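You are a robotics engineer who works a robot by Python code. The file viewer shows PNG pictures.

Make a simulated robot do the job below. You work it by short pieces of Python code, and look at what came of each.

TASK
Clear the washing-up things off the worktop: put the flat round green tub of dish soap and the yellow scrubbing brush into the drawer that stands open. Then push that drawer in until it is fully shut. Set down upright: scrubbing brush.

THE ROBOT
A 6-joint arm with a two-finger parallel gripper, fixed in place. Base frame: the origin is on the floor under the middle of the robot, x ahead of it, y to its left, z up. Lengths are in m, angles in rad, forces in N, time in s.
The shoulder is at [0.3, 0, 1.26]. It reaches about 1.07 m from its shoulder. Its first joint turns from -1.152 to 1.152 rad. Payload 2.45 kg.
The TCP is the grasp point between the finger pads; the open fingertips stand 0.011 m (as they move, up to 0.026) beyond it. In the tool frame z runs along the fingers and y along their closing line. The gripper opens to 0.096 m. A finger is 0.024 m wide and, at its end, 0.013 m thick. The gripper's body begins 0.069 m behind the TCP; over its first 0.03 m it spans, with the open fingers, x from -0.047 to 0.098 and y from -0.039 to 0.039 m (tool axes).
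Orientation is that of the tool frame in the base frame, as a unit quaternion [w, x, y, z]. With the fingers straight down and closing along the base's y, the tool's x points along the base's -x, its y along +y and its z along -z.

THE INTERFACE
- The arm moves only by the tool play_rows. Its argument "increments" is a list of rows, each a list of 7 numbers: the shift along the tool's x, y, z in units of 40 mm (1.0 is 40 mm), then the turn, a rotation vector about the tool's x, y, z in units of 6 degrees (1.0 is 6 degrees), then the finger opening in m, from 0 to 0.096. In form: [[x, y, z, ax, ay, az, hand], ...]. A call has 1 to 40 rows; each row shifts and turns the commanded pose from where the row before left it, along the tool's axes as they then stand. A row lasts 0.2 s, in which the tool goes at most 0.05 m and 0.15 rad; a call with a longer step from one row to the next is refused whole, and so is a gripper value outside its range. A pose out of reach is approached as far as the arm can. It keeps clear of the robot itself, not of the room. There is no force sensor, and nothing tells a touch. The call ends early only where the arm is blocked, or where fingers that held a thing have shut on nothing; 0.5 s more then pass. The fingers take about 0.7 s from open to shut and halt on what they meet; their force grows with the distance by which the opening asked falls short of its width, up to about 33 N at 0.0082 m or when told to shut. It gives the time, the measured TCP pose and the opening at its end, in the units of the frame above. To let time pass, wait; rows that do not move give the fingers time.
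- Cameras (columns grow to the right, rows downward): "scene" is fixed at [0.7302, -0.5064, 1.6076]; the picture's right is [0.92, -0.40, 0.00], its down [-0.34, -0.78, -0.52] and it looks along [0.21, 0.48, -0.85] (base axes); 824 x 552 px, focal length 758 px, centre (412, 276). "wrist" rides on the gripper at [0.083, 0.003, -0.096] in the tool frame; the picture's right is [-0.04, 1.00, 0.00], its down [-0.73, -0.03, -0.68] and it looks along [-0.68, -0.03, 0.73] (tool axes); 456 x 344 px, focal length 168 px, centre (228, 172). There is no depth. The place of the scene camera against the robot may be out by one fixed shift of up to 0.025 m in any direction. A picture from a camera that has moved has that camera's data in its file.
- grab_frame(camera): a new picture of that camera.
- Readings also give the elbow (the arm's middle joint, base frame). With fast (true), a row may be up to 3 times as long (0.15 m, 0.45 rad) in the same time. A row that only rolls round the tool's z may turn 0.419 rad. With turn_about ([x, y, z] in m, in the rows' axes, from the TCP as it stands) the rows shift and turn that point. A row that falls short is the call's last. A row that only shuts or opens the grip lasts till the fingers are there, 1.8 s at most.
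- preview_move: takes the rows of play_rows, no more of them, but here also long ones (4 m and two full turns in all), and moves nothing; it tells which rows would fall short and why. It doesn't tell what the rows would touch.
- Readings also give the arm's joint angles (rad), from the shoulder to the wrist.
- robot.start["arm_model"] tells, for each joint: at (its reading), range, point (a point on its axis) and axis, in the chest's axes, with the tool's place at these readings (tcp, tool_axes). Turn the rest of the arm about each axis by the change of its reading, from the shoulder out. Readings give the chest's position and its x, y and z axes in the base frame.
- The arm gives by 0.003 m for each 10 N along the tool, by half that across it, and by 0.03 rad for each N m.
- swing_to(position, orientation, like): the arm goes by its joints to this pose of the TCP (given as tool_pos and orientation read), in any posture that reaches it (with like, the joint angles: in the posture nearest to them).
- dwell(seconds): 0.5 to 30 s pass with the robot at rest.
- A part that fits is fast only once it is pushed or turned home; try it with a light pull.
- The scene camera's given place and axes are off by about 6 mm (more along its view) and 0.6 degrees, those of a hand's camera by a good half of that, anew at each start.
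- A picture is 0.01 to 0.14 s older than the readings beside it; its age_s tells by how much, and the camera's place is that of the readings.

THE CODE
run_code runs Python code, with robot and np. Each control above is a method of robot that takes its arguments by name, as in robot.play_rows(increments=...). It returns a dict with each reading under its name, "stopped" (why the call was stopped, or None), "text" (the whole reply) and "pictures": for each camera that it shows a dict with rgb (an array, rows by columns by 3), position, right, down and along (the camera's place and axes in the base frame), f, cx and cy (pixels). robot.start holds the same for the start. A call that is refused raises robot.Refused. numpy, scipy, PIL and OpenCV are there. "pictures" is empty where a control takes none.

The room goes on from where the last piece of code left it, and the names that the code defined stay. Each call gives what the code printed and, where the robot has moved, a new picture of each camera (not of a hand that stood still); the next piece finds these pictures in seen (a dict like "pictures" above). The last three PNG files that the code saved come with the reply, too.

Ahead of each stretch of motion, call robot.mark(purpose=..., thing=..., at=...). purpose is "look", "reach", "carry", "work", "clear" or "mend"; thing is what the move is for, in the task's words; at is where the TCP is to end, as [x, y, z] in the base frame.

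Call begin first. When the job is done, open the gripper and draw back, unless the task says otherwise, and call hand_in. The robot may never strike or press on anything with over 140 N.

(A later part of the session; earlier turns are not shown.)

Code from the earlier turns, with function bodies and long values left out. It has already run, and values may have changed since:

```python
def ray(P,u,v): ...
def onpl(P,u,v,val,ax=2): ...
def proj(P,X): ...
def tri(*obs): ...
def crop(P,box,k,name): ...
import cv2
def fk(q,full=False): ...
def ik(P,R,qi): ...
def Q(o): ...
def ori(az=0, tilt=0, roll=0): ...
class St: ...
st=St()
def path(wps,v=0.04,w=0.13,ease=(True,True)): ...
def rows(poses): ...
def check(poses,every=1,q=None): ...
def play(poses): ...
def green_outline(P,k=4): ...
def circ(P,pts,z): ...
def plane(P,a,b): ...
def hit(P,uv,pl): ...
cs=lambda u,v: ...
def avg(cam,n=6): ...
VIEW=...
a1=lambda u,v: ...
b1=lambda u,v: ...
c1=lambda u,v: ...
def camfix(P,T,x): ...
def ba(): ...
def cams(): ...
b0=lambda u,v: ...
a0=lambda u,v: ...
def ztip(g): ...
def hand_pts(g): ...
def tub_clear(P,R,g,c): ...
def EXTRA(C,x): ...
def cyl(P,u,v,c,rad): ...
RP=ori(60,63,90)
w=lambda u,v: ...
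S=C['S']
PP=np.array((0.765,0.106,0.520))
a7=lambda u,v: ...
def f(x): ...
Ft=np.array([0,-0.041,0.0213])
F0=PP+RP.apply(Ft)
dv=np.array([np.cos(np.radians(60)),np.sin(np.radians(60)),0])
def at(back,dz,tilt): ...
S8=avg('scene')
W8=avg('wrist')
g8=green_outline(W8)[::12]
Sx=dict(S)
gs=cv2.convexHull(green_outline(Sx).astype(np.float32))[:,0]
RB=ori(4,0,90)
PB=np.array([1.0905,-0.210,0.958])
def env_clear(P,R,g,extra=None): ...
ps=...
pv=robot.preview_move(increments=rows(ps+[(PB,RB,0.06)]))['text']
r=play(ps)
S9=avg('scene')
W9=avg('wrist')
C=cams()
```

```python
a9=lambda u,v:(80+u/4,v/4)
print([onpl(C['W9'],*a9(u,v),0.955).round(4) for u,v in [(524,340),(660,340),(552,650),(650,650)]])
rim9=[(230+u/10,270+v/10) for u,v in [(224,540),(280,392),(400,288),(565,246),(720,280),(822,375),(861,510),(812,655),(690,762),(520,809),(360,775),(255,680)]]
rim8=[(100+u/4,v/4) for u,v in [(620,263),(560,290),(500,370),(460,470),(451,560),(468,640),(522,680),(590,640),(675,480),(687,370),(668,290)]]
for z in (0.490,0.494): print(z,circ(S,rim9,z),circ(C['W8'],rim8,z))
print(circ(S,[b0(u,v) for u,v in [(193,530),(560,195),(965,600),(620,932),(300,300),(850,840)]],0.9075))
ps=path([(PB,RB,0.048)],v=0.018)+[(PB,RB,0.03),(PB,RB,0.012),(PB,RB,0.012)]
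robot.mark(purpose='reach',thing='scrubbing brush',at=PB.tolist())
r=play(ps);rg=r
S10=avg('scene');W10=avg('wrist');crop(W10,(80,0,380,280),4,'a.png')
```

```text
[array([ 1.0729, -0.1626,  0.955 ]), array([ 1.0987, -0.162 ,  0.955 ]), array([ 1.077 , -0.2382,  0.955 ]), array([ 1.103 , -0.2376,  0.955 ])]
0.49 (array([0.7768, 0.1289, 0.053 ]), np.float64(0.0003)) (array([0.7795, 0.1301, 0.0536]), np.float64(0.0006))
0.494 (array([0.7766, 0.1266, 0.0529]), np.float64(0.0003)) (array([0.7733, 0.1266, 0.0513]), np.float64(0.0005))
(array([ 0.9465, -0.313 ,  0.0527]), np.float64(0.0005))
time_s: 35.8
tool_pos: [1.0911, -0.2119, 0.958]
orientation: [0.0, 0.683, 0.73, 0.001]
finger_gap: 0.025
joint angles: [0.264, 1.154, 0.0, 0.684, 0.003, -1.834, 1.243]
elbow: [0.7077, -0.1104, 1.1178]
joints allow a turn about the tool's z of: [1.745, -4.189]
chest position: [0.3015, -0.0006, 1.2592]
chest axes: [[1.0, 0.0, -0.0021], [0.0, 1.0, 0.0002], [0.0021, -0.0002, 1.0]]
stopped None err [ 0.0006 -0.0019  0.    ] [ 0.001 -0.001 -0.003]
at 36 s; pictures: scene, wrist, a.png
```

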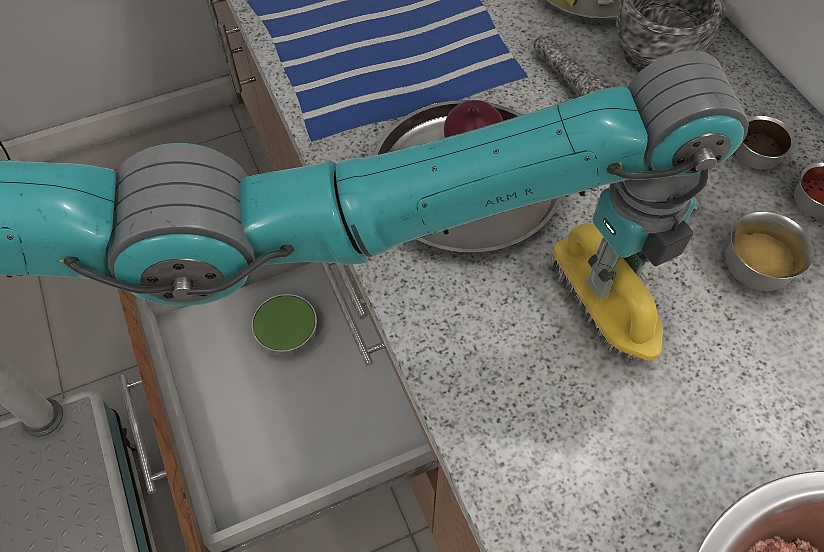

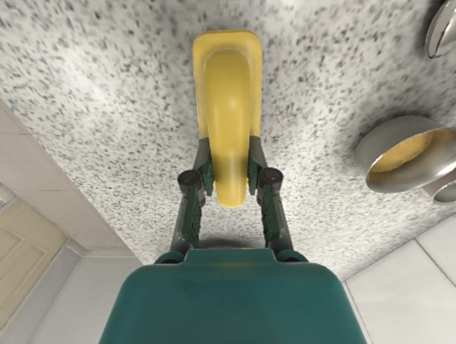

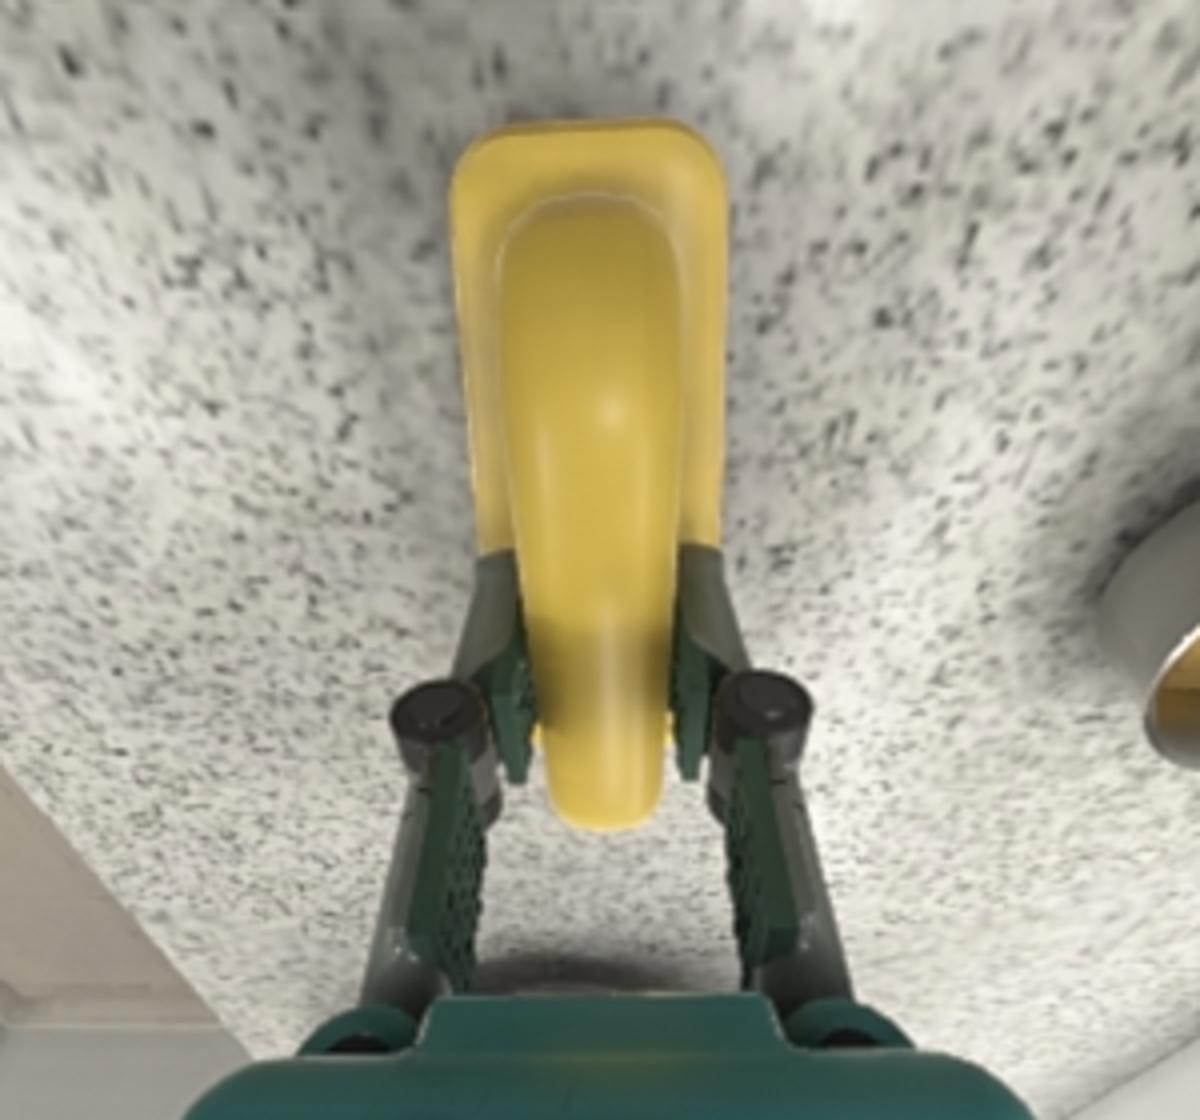

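```python
G=0.012;RB2=ori(0,0,90)
BR=np.array([(x,y,z) for x in(-0.087,0.078) for y in(-0.03,0.03) for z in(0.04,0.0805)])
ps=path([((1.085,-0.21,0.985),ori(4,1,90),G),((1.03,-0.21,1.0),ori(3,15,90),G),((0.90,-0.20,0.995),ori(0,32,90),G),((0.775,-0.165,0.962),ori(0,39,90),G),((0.73,-0.11,0.85),ori(0,28,90),G),((0.72,-0.06,0.70),ori(0,8,90),G),((0.72,-0.046,0.61),RB2,G),((0.72,-0.045,0.562),RB2,G)],v=0.034,w=0.08)
q=check(ps,2);print(robot.preview_move(increments=rows(ps+[(np.array((0.72,-0.045,0.542)),RB2,G)]))['text'])
print([env_clear(*p,BR) for p in ps])
```

```text
0 [ 1.089 -0.21   0.971] q [ 0.26  1.17  0.68  0.   -1.85  1.24] marg 0.16 dq 0.01 e 0.000 elb [ 0.71 -0.11  1.12] wr [ 1.09 -0.21  1.19]
2 [ 1.062 -0.21   0.996] q [ 0.28  1.02  1.06  0.05 -1.96  1.25] marg 0.05 dq 0.20 e 0.000 elb [ 0.68 -0.11  1.06] wr [ 1.03 -0.21  1.22]
4 [ 1.024 -0.21   1.   ] q [ 0.31  0.86  1.39  0.11 -1.98  1.27] marg 0.03 dq 0.16 e 0.000 elb [ 0.64 -0.11  1.  ] wr [ 0.96 -0.21  1.21]
6 [ 0.966 -0.207  0.998] q [ 0.35  0.68  1.71  0.17 -1.98  1.3 ] marg 0.03 dq 0.16 e 0.000 elb [ 0.59 -0.11  0.94] wr [ 0.87 -0.21  1.2 ]
8 [ 0.9   -0.2    0.995] q [ 0.39  0.51  1.99  0.22 -1.96  1.32] marg 0.04 dq 0.13 e 0.000 elb [ 0.53 -0.1   0.89] wr [ 0.78 -0.2   1.18]
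10 [ 0.835 -0.187  0.985] q [ 0.43  0.36  2.2   0.27 -1.95  1.32] marg 0.05 dq 0.10 e 0.000 elb [ 0.47 -0.08  0.86] wr [ 0.7  -0.19  1.16]
12 [ 0.776 -0.166  0.963] q [ 0.46  0.19  2.37  0.3  -1.91  1.31] marg 0.10 dq 0.09 e 0.000 elb [ 0.41 -0.05  0.83] wr [ 0.64 -0.17  1.14]
14 [ 0.745 -0.137  0.912] q [ 0.41  0.05  2.4   0.24 -1.87  1.3 ] marg 0.14 dq 0.06 e 0.000 elb [ 0.36 -0.02  0.82] wr [ 0.62 -0.14  1.09]
16 [ 0.73  -0.111  0.853] q [ 0.33 -0.04  2.34  0.16 -1.83  1.32] marg 0.18 dq 0.04 e 0.000 elb [ 0.32 -0.01  0.81] wr [ 0.63 -0.11  1.05]
18 [ 0.724 -0.087  0.791] q [ 0.24 -0.07  2.23  0.09 -1.82  1.36] marg 0.19 dq 0.06 e 0.000 elb [ 0.31 -0.    0.81] wr [ 0.65 -0.09  1.  ]
20 [ 0.72  -0.067  0.728] q [ 0.17 -0.07  2.08  0.04 -1.82  1.41] marg 0.19 dq 0.08 e 0.000 elb [ 0.31 -0.    0.81] wr [ 0.68 -0.07  0.95]
22 [ 0.72  -0.053  0.663] q [ 0.13 -0.05  1.9   0.01 -1.79  1.44] marg 0.22 dq 0.10 e 0.000 elb [ 0.32 -0.    0.81] wr [ 0.71 -0.05  0.88]
24 [ 0.72  -0.046  0.597] q [ 0.11 -0.03  1.72  0.   -1.69  1.46] marg 0.32 dq 0.09 e 0.000 elb [ 0.33 -0.    0.81] wr [ 0.72 -0.05  0.82]
26 [ 0.72  -0.045  0.562] q [ 0.11 -0.03  1.63  0.   -1.6   1.46] marg 0.41 dq 0.03 e 0.000 elb [ 0.33 -0.    0.81] wr [ 0.72 -0.05  0.78]
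every row is in reach
[0.013, 0.031, 0.035, 0.036, 0.036, 0.035, 0.035, 0.034, 0.033, 0.03, 0.024, 0.026, 0.041, 0.025, 0.034, 0.046, 0.055, 0.062, 0.07, 0.078, 0.084, 0.09, 0.095, 0.092, 0.091, 0.091, 0.091]
at 36 s; pictures: scene, wrist
```

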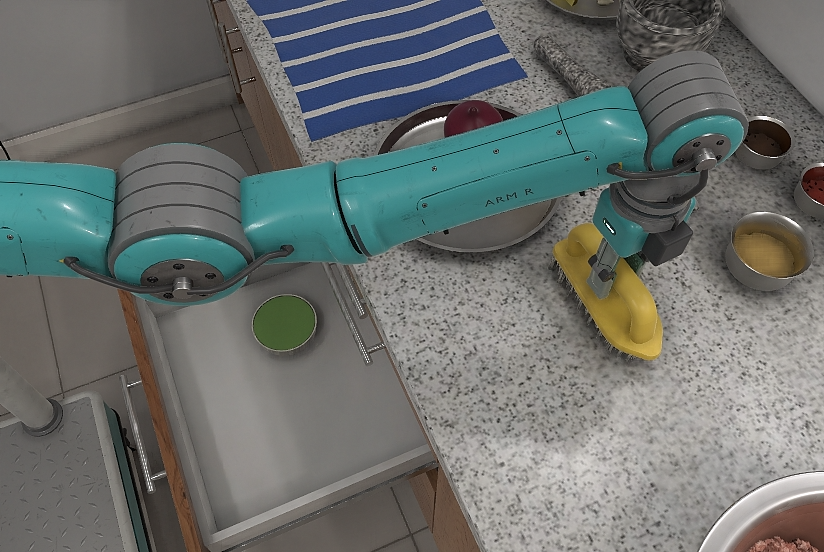

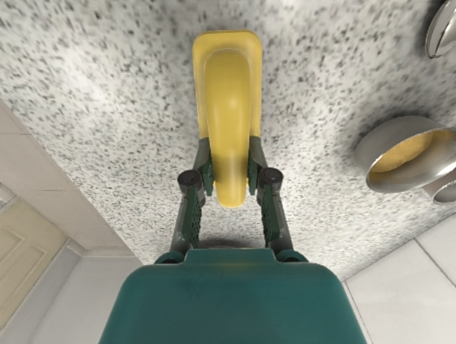

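```python
print('tray',circ(S,[(371,180),(400,230),(470,252),(540,228),(565,180),(520,112),(420,112)],0.897))
ps=path([((1.085,-0.211,0.985),ori(4,1,90),G),((1.03,-0.216,1.0),ori(3,15,90),G),((0.90,-0.205,0.997),ori(0,32,90),G),((0.773,-0.165,0.965),ori(0,39,90),G),((0.73,-0.11,0.85),ori(0,28,90),G),((0.72,-0.06,0.70),ori(0,8,90),G),((0.72,-0.046,0.61),RB2,G),((0.72,-0.045,0.562),RB2,G)],v=0.034,w=0.08)
pv=robot.preview_move(increments=rows(ps))['text'];assert 'every row' in pv,pv
robot.mark(purpose='carry',thing='scrubbing brush',at=[0.72,-0.045,0.543])
r=play(ps)
S11=avg('scene');W11=avg('wrist');VIEW['W11']=(W11,(np.array(r['tool_pos']),Q(r['orientation'])));C=cams()
crop(W11,(0,0,456,344),3,'a.png');crop(S11,(90,220,460,552),4,'b.png')
```

```text
tray (array([1.031 , 0.0066, 0.1163]), np.float64(0.0021))
time_s: 42.2
tool_pos: [0.7225, -0.044, 0.562]
orientation: [-0.001, 0.708, 0.706, 0.0]
finger_gap: 0.025
joint angles: [0.105, -0.031, 0.0, 1.634, 0.003, -1.604, 1.468]
elbow: [0.3295, -0.0049, 0.8105]
joints allow a turn about the tool's z of: [1.396, -4.363]
chest position: [0.301, -0.0002, 1.2593]
chest axes: [[1.0, 0.0, -0.0017], [0.0, 1.0, -0.0001], [0.0017, 0.0001, 1.0]]
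stopped None err [0.0025 0.001  0.    ] [ 0.001  0.001 -0.003]
at 42 s; pictures: scene, wrist, a.png, b.png
```

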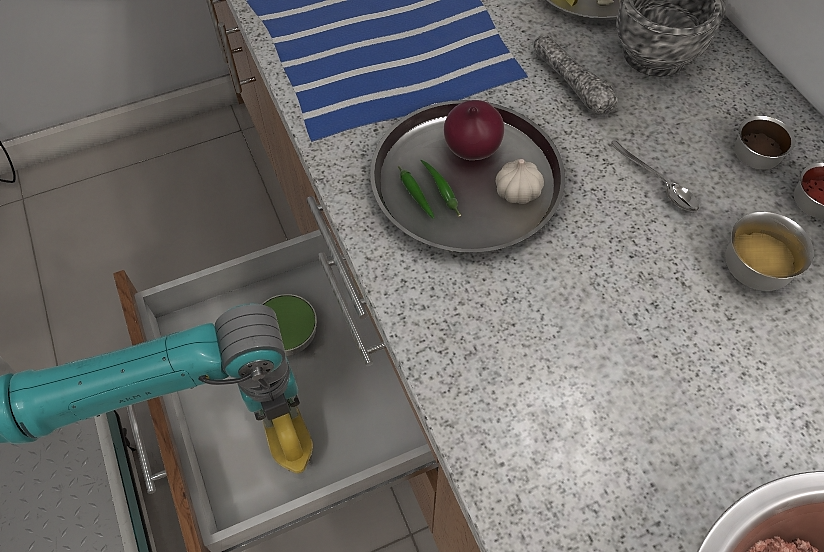

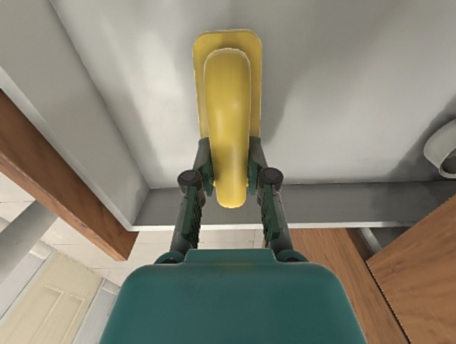

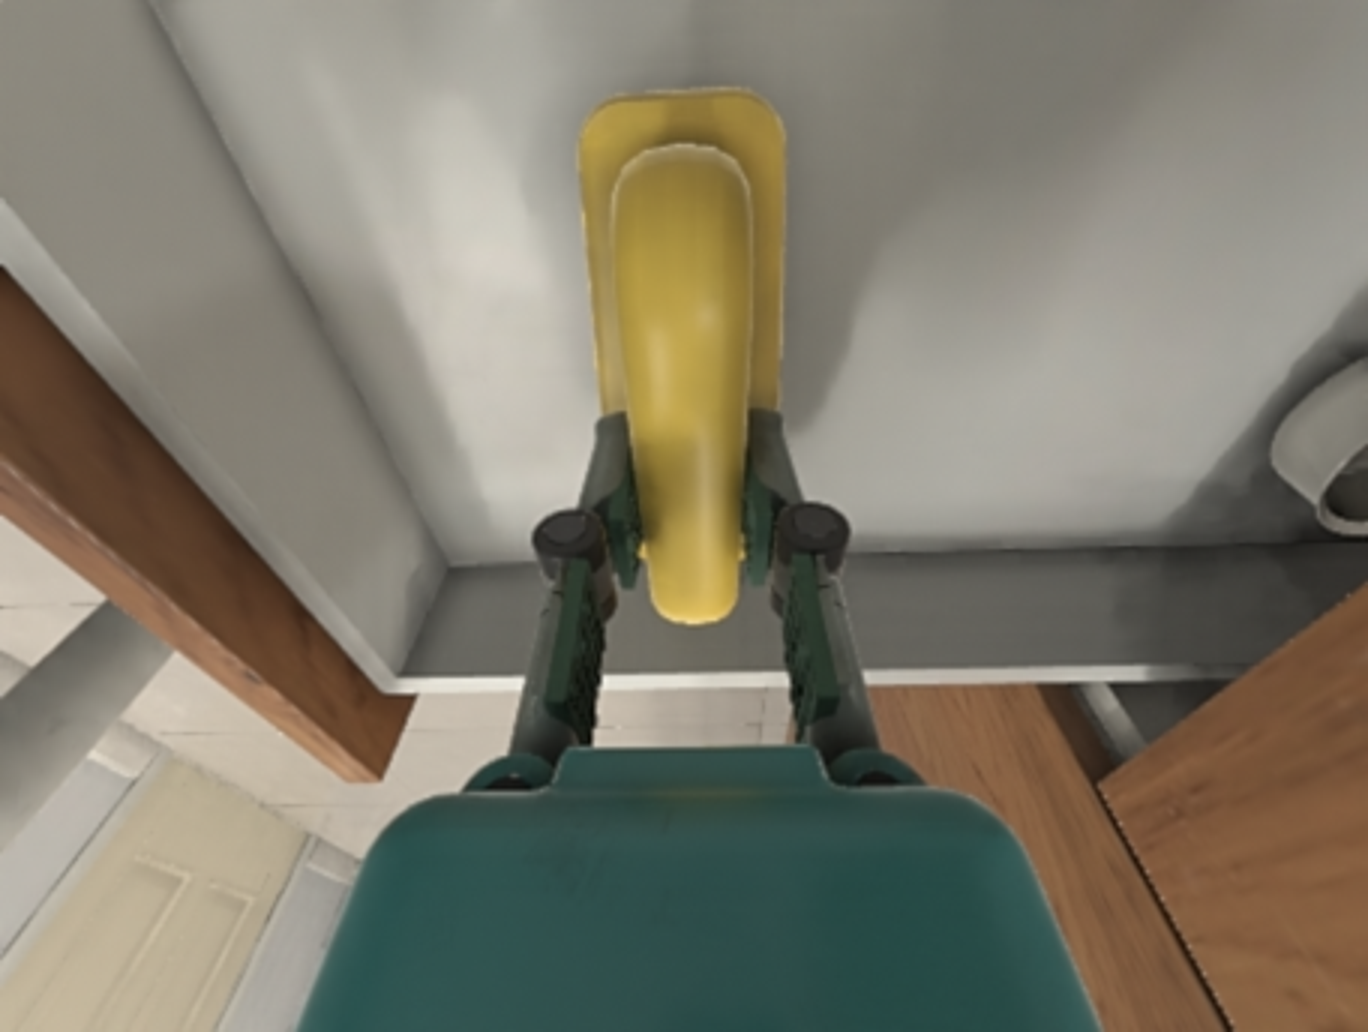

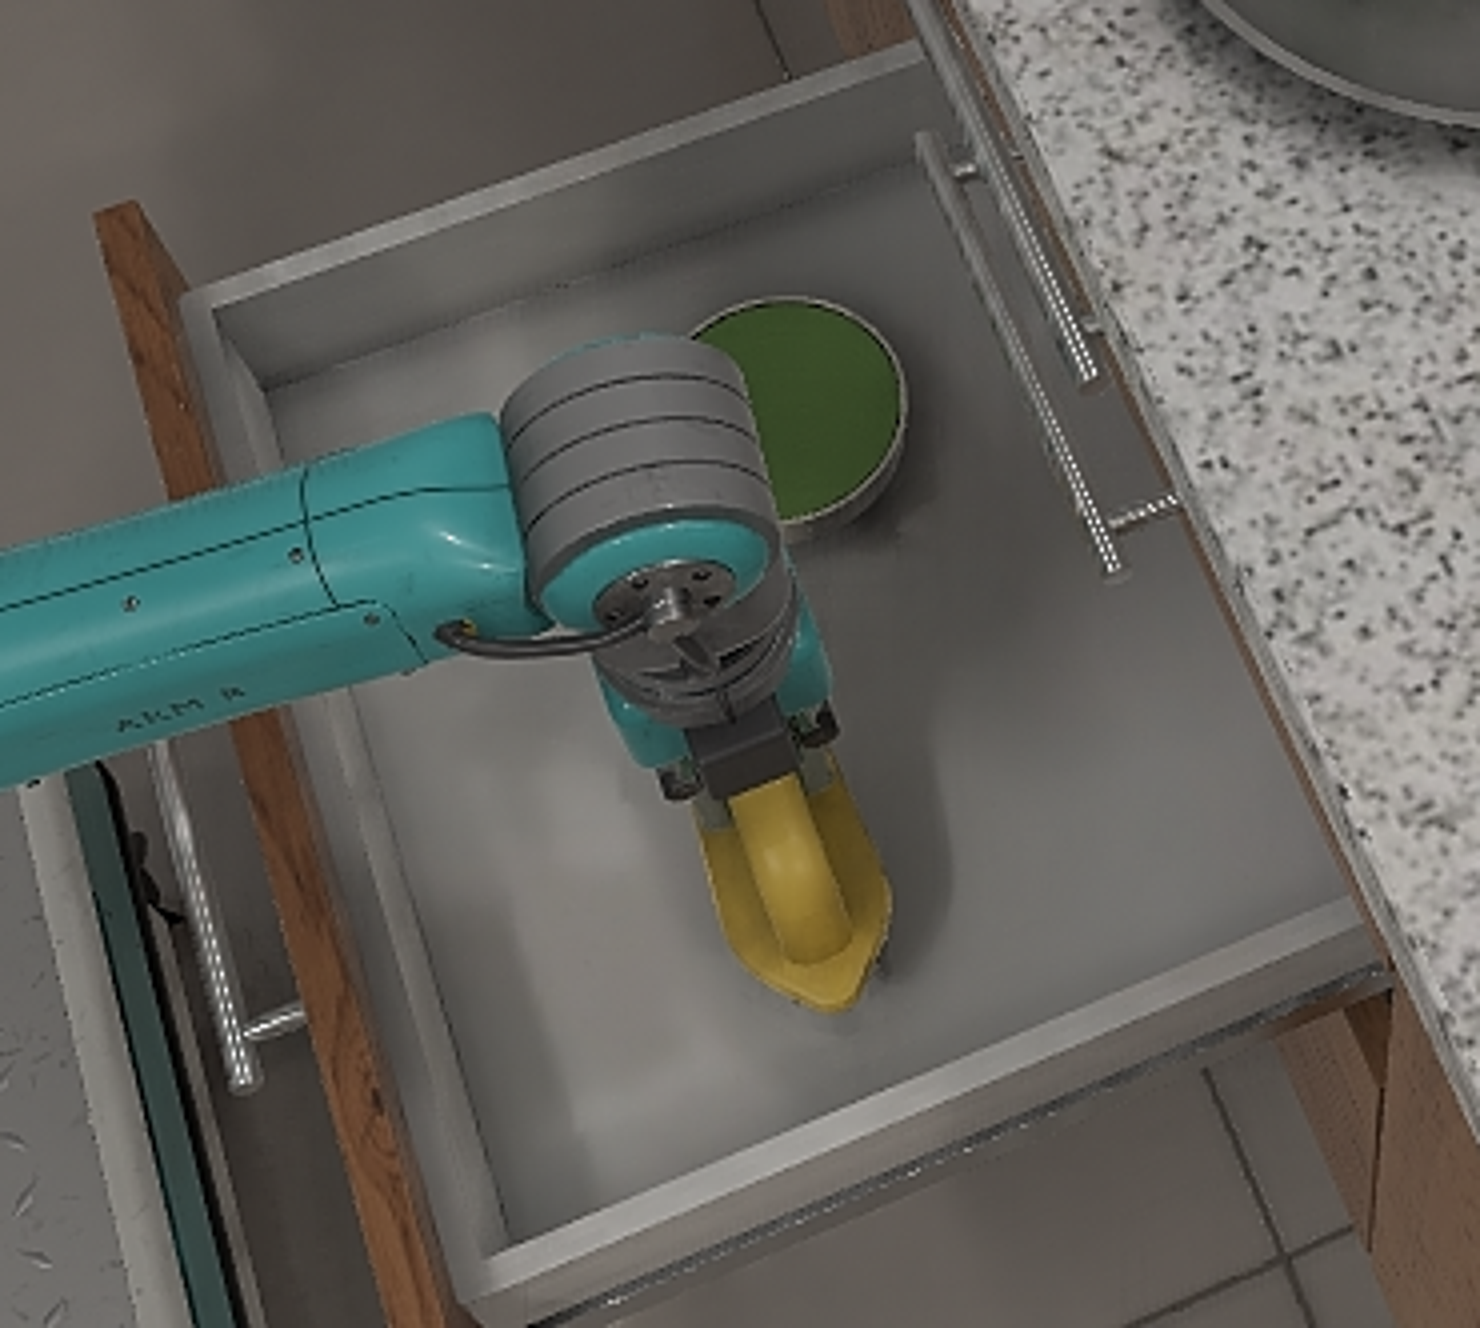

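```python
W=C['W11']
cn=tri((S,*cs(482,1257)),(W,*w(397,677)));print('corner',cn);cn=cn[0]
print('floor',onpl(W,*w(448,567),cn[0],0).round(4),onpl(W,*w(448,567),cn[1],1).round(4),onpl(W,*w(150,0),cn[0],0).round(4),onpl(W,*w(1100,547),cn[1],1).round(4))
pl=plane(W,w(0,515),w(345,780))
print('panel outer top',[hit(S,cs(u,v),pl).round(4) for u,v in [(93,215),(388,1325)]])
print('cab',onpl(W,*w(1099,784),0.570).round(4),onpl(W,*w(1099,784),0.898,0).round(4))
for z in(0.495,0.503): print('handle',[onpl(S,*cs(u,v),z).round(4) for u,v in [(131,625),(247,1082),(205,647),(305,1015)]])
# push postures
for tilt,roll in [(45,0),(45,90),(35,90),(60,90)]:
    qq=st.q;print(tilt,roll)
    for x in (0.48,0.68,0.86): qq=check([(np.array([x,0.035,0.52]),ori(0,tilt,roll),0)],q=qq)
```

```text
corner (array([ 0.5769, -0.1693,  0.5348]), [0.0007, 0.0007])
floor [ 0.5769 -0.1674  0.4673] [ 0.5755 -0.1693  0.4655] [0.5769 0.0587 0.4651] [ 0.9401 -0.1693  0.4626]
panel outer top [array([0.5493, 0.2788, 0.5693]), array([ 0.548 , -0.1883,  0.5667])]
cab [ 0.8973 -0.2103  0.57  ] [ 0.898  -0.2112  0.5697]
handle [array([0.5093, 0.1365, 0.495 ]), array([ 0.5091, -0.0622,  0.495 ]), array([0.5342, 0.1153, 0.495 ]), array([ 0.5348, -0.0462,  0.495 ])]
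handle [array([0.5109, 0.1319, 0.503 ]), array([ 0.5108, -0.0653,  0.503 ]), array([0.5357, 0.1108, 0.503 ]), array([ 0.5363, -0.0495,  0.503 ])]
45 0
0 [0.48  0.035 0.52 ] q [-0.96 -0.76  1.81 -0.96 -0.79  1.58] marg 0.15 dq 1.07 e 0.000 elb [ 0.14 -0.23  0.91] wr [0.32 0.04 0.68]
0 [0.68  0.035 0.52 ] q [-0.16 -0.4   1.67 -0.23 -0.5   0.31] marg 0.90 dq 1.26 e 0.000 elb [ 0.16 -0.02  0.83] wr [0.52 0.04 0.68]
0 [0.86  0.035 0.52 ] q [-0.09 -0.02  1.34 -0.12 -0.54  0.16] marg 1.03 dq 0.39 e 0.000 elb [0.33 0.   0.81] wr [0.7  0.04 0.68]
45 90
0 [0.48  0.035 0.52 ] q [-0.96 -0.76  1.81 -0.96 -0.79  3.15] marg -0.15 dq 1.68 e 0.000 elb [ 0.14 -0.23  0.91] wr [0.32 0.03 0.68]
0 [0.68  0.035 0.52 ] q [-0.15 -0.4   1.67 -0.23 -0.5   1.88] marg 0.90 dq 1.26 e 0.000 elb [ 0.16 -0.02  0.83] wr [0.52 0.03 0.68]
0 [0.86  0.035 0.52 ] q [-0.09 -0.02  1.34 -0.12 -0.54  1.73] marg 1.03 dq 0.39 e 0.000 elb [0.33 0.   0.81] wr [0.7  0.03 0.68]
35 90
0 [0.48  0.035 0.52 ] q [-0.57 -0.75  1.88 -0.53 -0.67  2.49] marg 0.51 dq 1.02 e 0.000 elb [ 0.07 -0.15  0.91] wr [0.35 0.03 0.7 ]
0 [0.68  0.035 0.52 ] q [-0.14 -0.36  1.71 -0.12 -0.74  1.77] marg 0.86 dq 0.72 e 0.000 elb [ 0.18 -0.02  0.83] wr [0.55 0.03 0.7 ]
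0 [0.86  0.035 0.52 ] q [-0.08  0.03  1.35 -0.07 -0.77  1.68] marg 1.04 dq 0.39 e 0.000 elb [0.35 0.   0.82] wr [0.73 0.03 0.7 ]
60 90
0 [0.48  0.035 0.52 ] q [ 1.27 -0.83  1.65 -1.8   1.02  2.54] marg -0.16 dq 2.62 e 0.000 elb [0.21 0.29 0.93] wr [0.29 0.03 0.63]
0 [0.68  0.035 0.52 ] q [-0.18 -0.43  1.55 -1.08 -0.18  2.73] marg 0.27 dq 1.46 e 0.000 elb [ 0.16 -0.03  0.84] wr [0.49 0.03 0.63]
0 [0.86  0.035 0.52 ] q [-0.09 -0.05  1.25 -0.5  -0.17  2.11] marg 0.89 dq 0.62 e 0.000 elb [0.32 0.   0.81] wr [0.67 0.03 0.63]
at 42 s; pictures: none, as the robot has not moved
```

```python
PD=np.array((0.72,-0.045,0.5435))
robot.mark(purpose='carry',thing='scrubbing brush',at=PD.tolist())
r=play(path([(PD,RB2,G)],v=0.01)+[(PD,RB2,0.03),(PD,RB2,0.052)])
W12=avg('wrist');crop(W12,(80,0,380,280),4,'a.png')
RU=ori(0,30,0);yp=0.025
def tcp_for(xb,zb=0.501): return np.array([xb,yp,zb])-RU.apply([-0.018,0,0.005])
P1=tcp_for(0.511-0.018);print(P1)
ps=path([((0.718,-0.045,0.595),ori(0,1,89),0.052),((0.66,-0.028,0.63),ori(0,10,62),0.052),((0.545,0.005,0.625),ori(0,22,28),0.052),((0.483,0.022,0.565),ori(0,28,6),0.052),(P1,RU,0.052)],v=0.036,w=0.135)
q=check(ps,2);print(robot.preview_move(increments=rows(ps+[(tcp_for(x),RU,0.052) for x in np.linspace(0.52,0.865,8)]))['text'])
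def panel_clear(P,R,g):
    X=P+R.apply(hand_pts(g));a=np.hypot(np.maximum(np.abs(X[:,0]-0.5575)-0.009,0),np.maximum(X[:,2]-0.568,0)).min();b=np.hypot(X[:,0]-0.511,X[:,2]-0.501).min()-0.006
    return round(float(min(a,b)),3)
print([panel_clear(*p) for p in ps])
```

```text
time_s: 44.7
tool_pos: [0.7214, -0.0439, 0.5435]
orientation: [-0.001, 0.708, 0.706, -0.001]
finger_gap: 0.0522
joint angles: [0.103, -0.026, 0.0, 1.583, 0.002, -1.559, 1.47]
elbow: [0.3274, -0.0041, 0.8174]
joints allow a turn about the tool's z of: [1.396, -4.363]
chest position: [0.3009, -0.0002, 1.2593]
chest axes: [[1.0, 0.0, -0.0017], [0.0, 1.0, -0.0001], [0.0017, 0.0001, 1.0]]
stopped None err [0.0014 0.0011 0.    ] [-0.     0.003 -0.003]
[0.47491154 0.025      0.49633013]
0 [ 0.72  -0.045  0.557] q [ 0.11 -0.03  1.62  0.   -1.58  1.46] marg 0.42 dq 0.03 e 0.000 elb [ 0.33 -0.    0.81] wr [ 0.72 -0.05  0.78]
2 [ 0.709 -0.043  0.611] q [ 0.11 -0.08  1.8   0.01 -1.67  1.37] marg 0.34 dq 0.11 e 0.000 elb [ 0.3  -0.    0.81] wr [ 0.7  -0.04  0.83]
4 [ 0.68  -0.034  0.627] q [ 0.1  -0.19  1.94  0.02 -1.62  1.13] marg 0.38 dq 0.12 e 0.000 elb [0.26 0.   0.82] wr [ 0.65 -0.03  0.85]
6 [ 0.642 -0.023  0.63 ] q [ 0.07 -0.31  2.05  0.01 -1.52  0.91] marg 0.48 dq 0.11 e 0.000 elb [0.2  0.01 0.82] wr [ 0.6  -0.02  0.85]
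8 [ 0.593 -0.009  0.628] q [ 0.02 -0.48  2.14 -0.01 -1.36  0.71] marg 0.43 dq 0.10 e 0.000 elb [0.13 0.   0.85] wr [ 0.53 -0.01  0.84]
10 [0.544 0.005 0.625] q [-0.03 -0.64  2.19 -0.01 -1.17  0.52] marg 0.37 dq 0.10 e 0.000 elb [ 0.07 -0.01  0.88] wr [0.46 0.01 0.83]
12 [0.5   0.017 0.596] q [-0.16 -0.75  2.14 -0.08 -0.94  0.42] marg 0.43 dq 0.12 e 0.000 elb [ 0.03 -0.04  0.91] wr [0.4  0.02 0.79]
14 [0.477 0.024 0.533] q [-0.33 -0.76  1.96 -0.24 -0.72  0.51] marg 0.61 dq 0.10 e 0.000 elb [ 0.04 -0.09  0.91] wr [0.37 0.02 0.73]
16 [0.475 0.025 0.496] q [-0.37 -0.73  1.84 -0.31 -0.64  0.57] marg 0.73 dq 0.04 e 0.000 elb [ 0.05 -0.1   0.9 ] wr [0.36 0.03 0.69]
every row is in reach
[0.103, 0.107, 0.105, 0.094, 0.082, 0.069, 0.053, 0.037, 0.029, 0.028, 0.033, 0.032, 0.026, 0.04, 0.016, 0.009, 0.016]
at 45 s; pictures: scene, wrist, a.png
```

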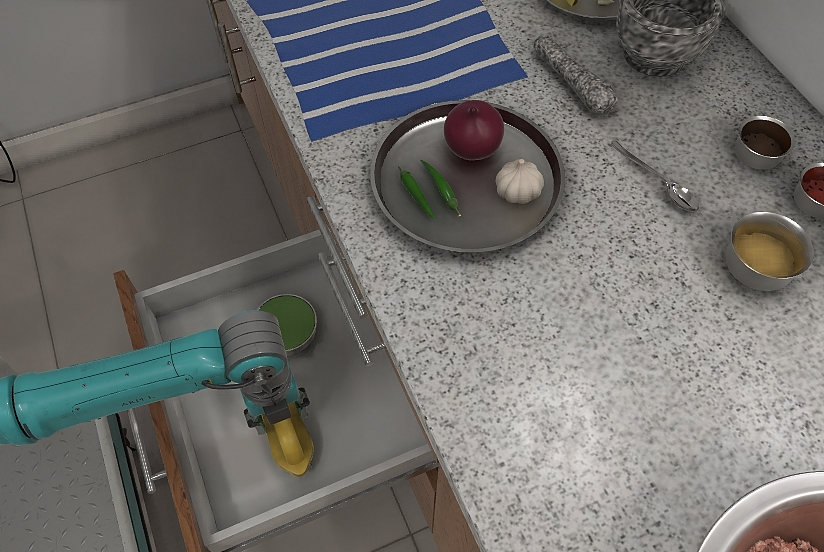

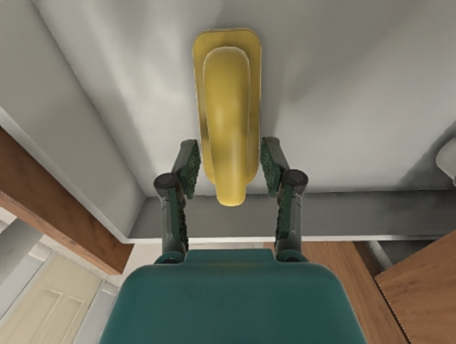

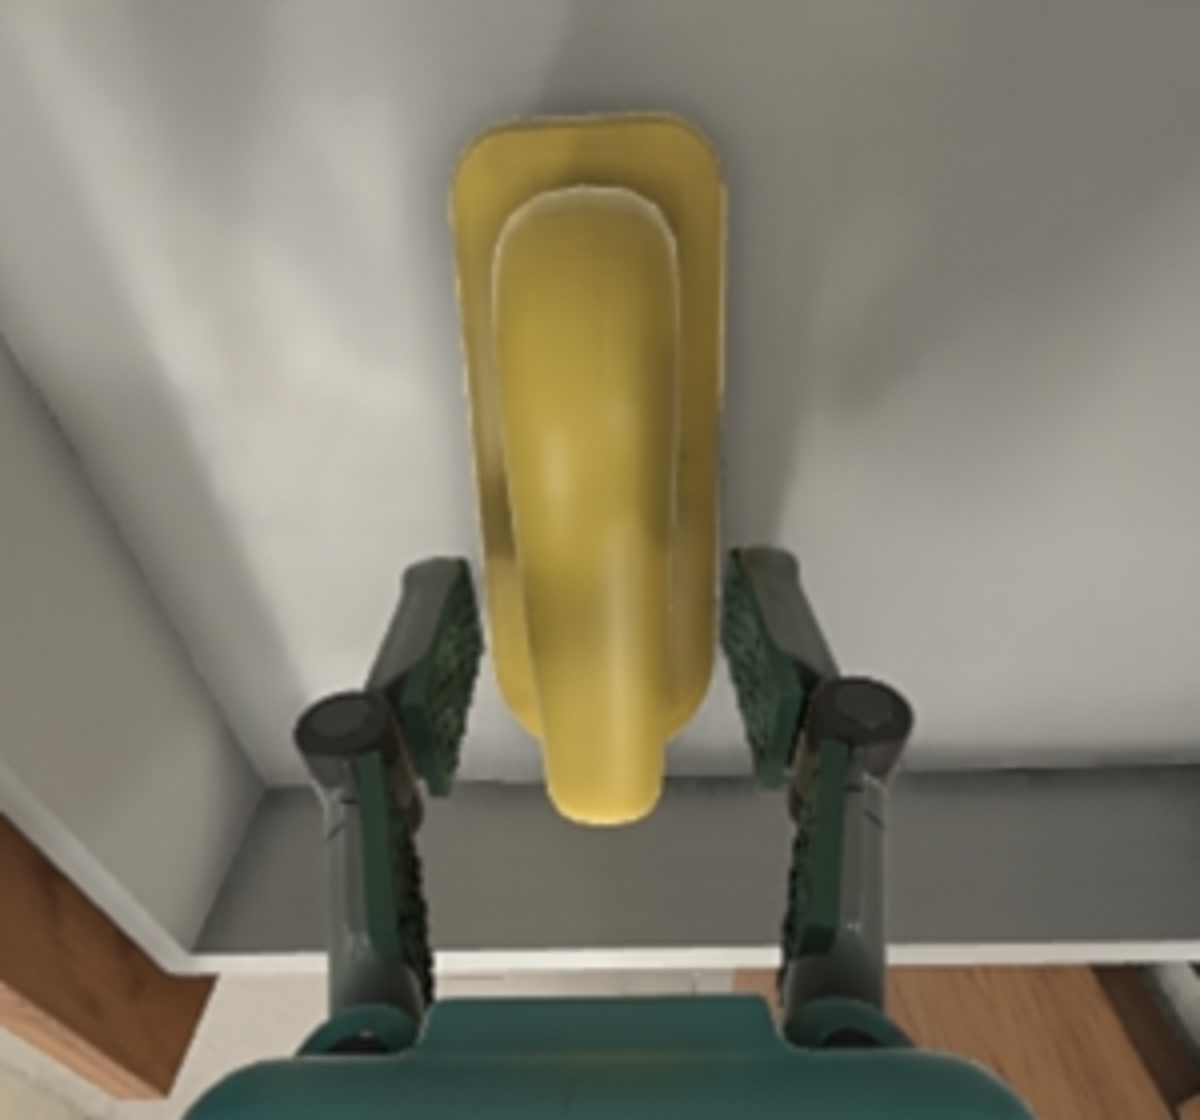

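```python
yp=0.015;P1=tcp_for(0.511-0.021)
robot.mark(purpose='clear',thing='scrubbing brush',at=[0.718,-0.045,0.595])
ps=path([((0.718,-0.045,0.595),ori(0,1,89),0.052),((0.66,-0.03,0.63),ori(0,10,62),0.052),((0.545,-0.002,0.625),ori(0,22,28),0.052),((0.48,0.012,0.565),ori(0,28,6),0.052),(P1,RU,0.052)],v=0.036,w=0.135)
pv=robot.preview_move(increments=rows(ps+[(tcp_for(x),RU,0.052) for x in np.linspace(0.52,0.865,8)]))['text'];assert 'every row' in pv,pv
robot.mark(purpose='reach',thing='drawer',at=P1.round(4).tolist())
r=play(ps)
S13=avg('scene');W13=avg('wrist');VIEW['W13']=(W13,(np.array(r['tool_pos']),Q(r['orientation'])));C=cams()
crop(W13,(0,0,456,344),3,'a.png');crop(S13,(40,220,460,552),4,'b.png')
```

```text
time_s: 48.7
tool_pos: [0.4715, 0.0168, 0.4958]
orientation: [0.26, 0.0, 0.966, 0.001]
finger_gap: 0.0522
joint angles: [-0.267, -0.744, 0.0, 1.841, -0.234, -0.6, 0.426]
elbow: [0.0417, -0.0709, 0.9033]
joints allow a turn about the tool's z of: [2.618, -3.316]
chest position: [0.3017, 0.0003, 1.2586]
chest axes: [[1.0, 0.0, -0.0013], [0.0, 1.0, 0.0], [0.0013, 0.0, 1.0]]
stopped None err [-0.0004  0.0018 -0.0005] [ 0.002 -0.002  0.001]
at 49 s; pictures: scene, wrist, a.png, b.png
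```

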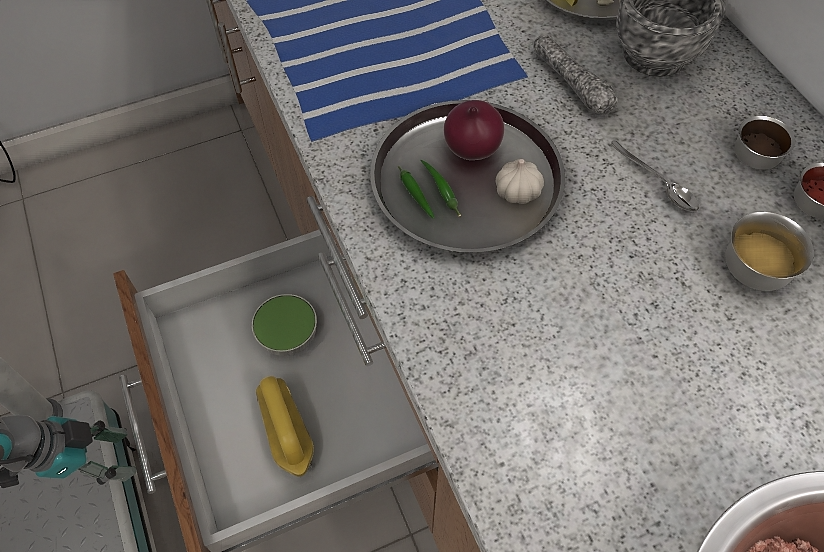

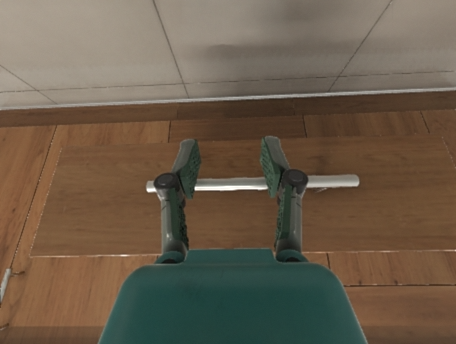

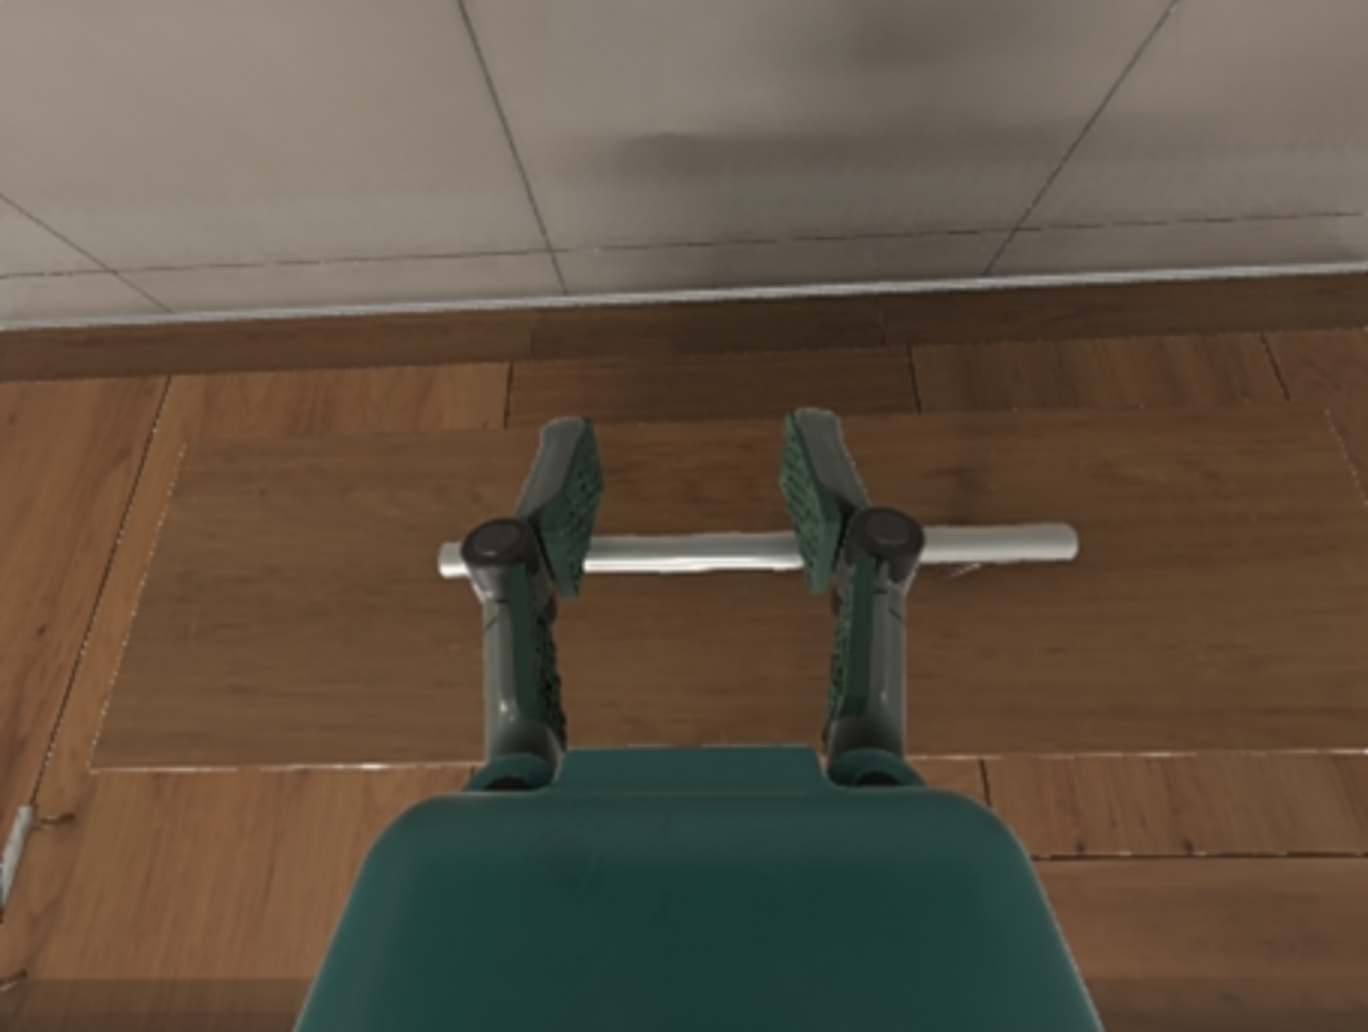

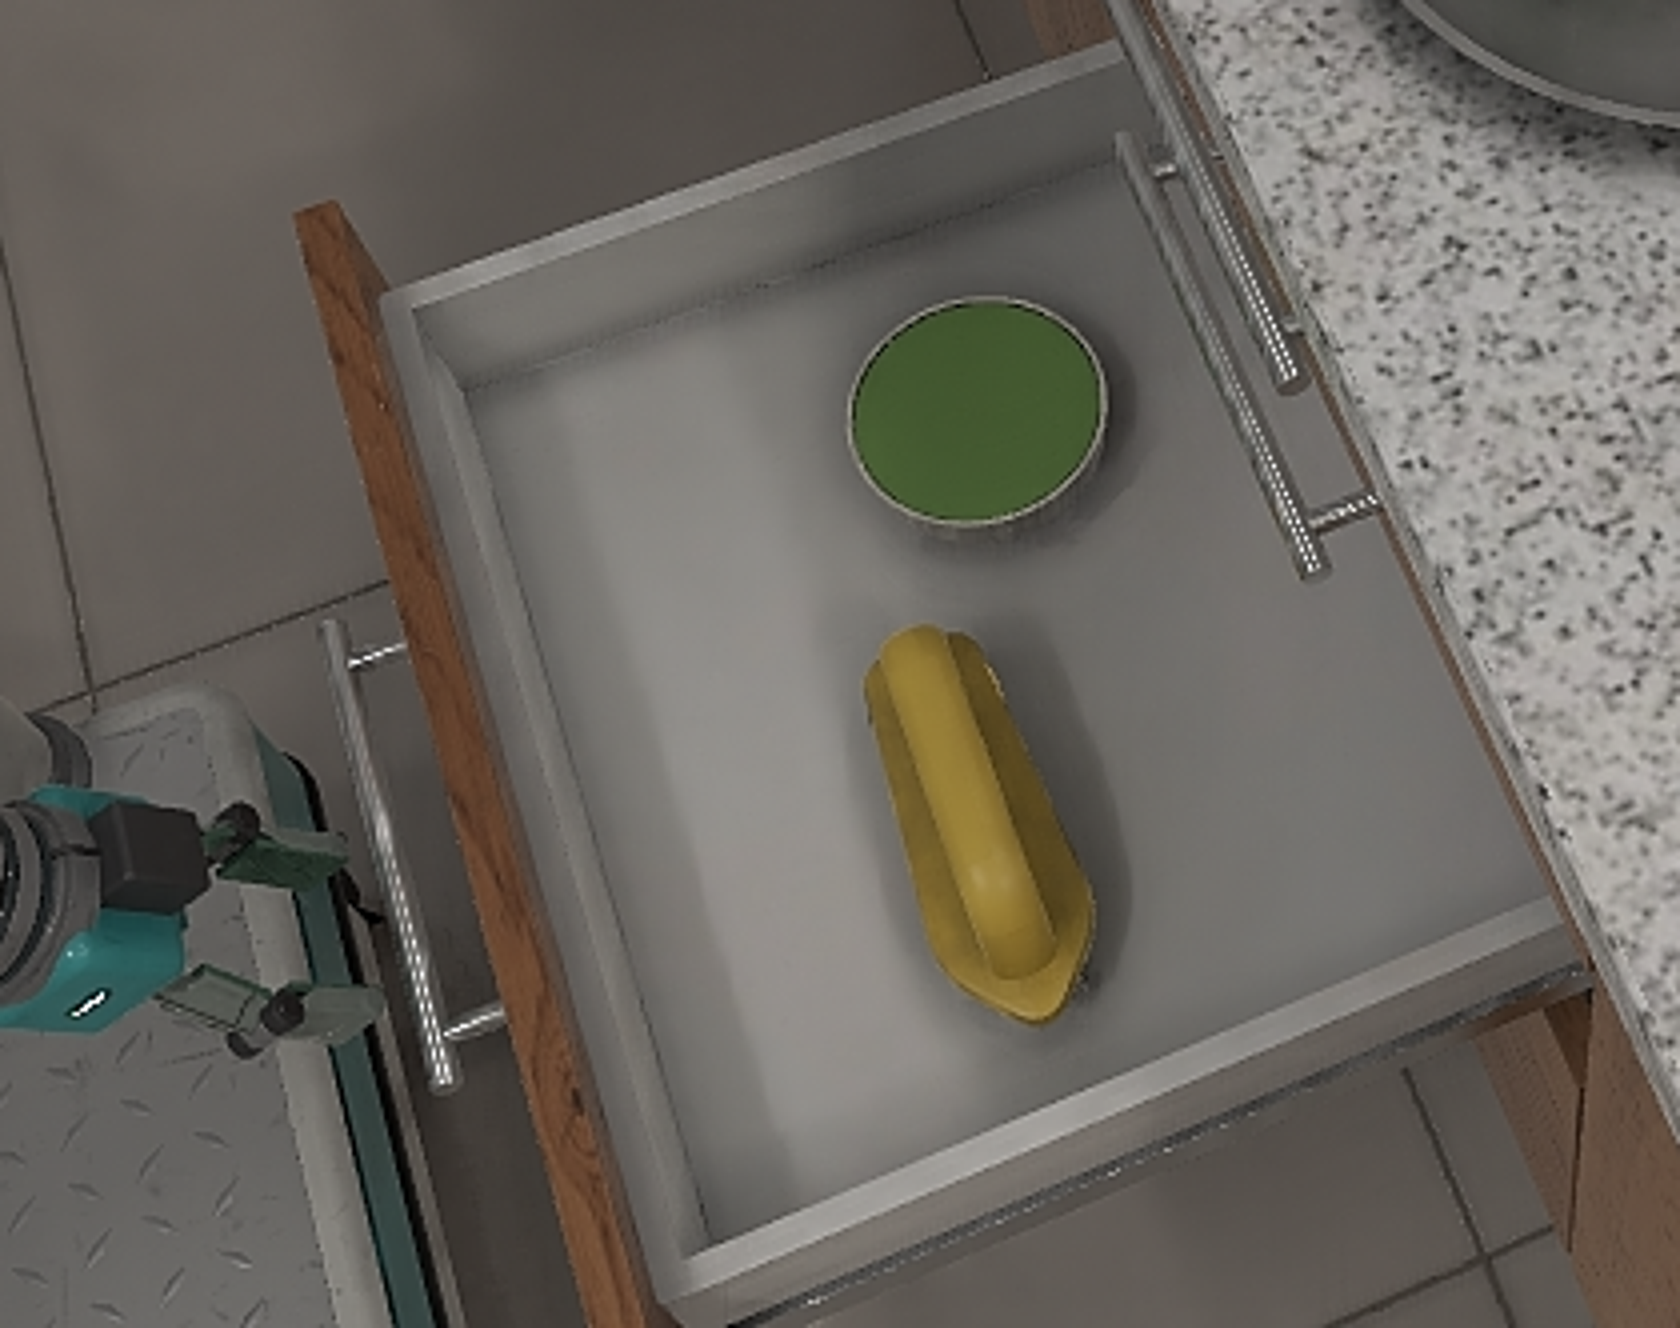

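```python
W=C['W13'];pl=plane(W,w(440,560),w(1075,541))
hb=[hit(S,cs(u,v),pl).round(4) for u,v in [(131,625),(247,1082)]];print(hb)
zb=float(np.mean([x[2] for x in hb]));assert abs(zb-0.501)<0.006
xs=[0.498,0.506,0.513,0.521,0.532,0.547]+list(np.linspace(0.566,0.80,13))+[0.817,0.831,0.842,0.850,0.856,0.860,0.862]
ps=[(tcp_for(x,zb),RU,0.052) for x in xs]
pv=robot.preview_move(increments=rows(ps))['text'];assert 'every row' in pv,pv
robot.mark(purpose='work',thing='drawer',at=ps[-1][0].round(4).tolist())
r=play(ps)
S14=avg('scene');W14=avg('wrist');VIEW['W14']=(W14,(np.array(r['tool_pos']),Q(r['orientation'])));C=cams()
crop(W14,(0,0,456,344),3,'a.png');crop(S14,(250,200,480,552),4,'b.png')
```

```text
[array([0.5105, 0.1333, 0.5006]), array([ 0.5104, -0.0646,  0.5011])]
time_s: 54.1
tool_pos: [0.8428, 0.0157, 0.4958]
orientation: [0.257, -0.001, 0.966, 0.001]
finger_gap: 0.0522
joint angles: [-0.035, 0.033, 0.0, 1.318, -0.021, -0.827, 0.044]
elbow: [0.3547, 0.0021, 0.8152]
joints allow a turn about the tool's z of: [2.967, -2.967]
chest position: [0.3022, 0.0005, 1.2585]
chest axes: [[1.0, 0.0, -0.0017], [0.0, 1.0, -0.0002], [0.0017, 0.0002, 1.0]]
stopped None err [-0.0011  0.0007 -0.0004] [0.001 0.004 0.002]
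at 54 s; pictures: scene, wrist, a.png, b.png
```

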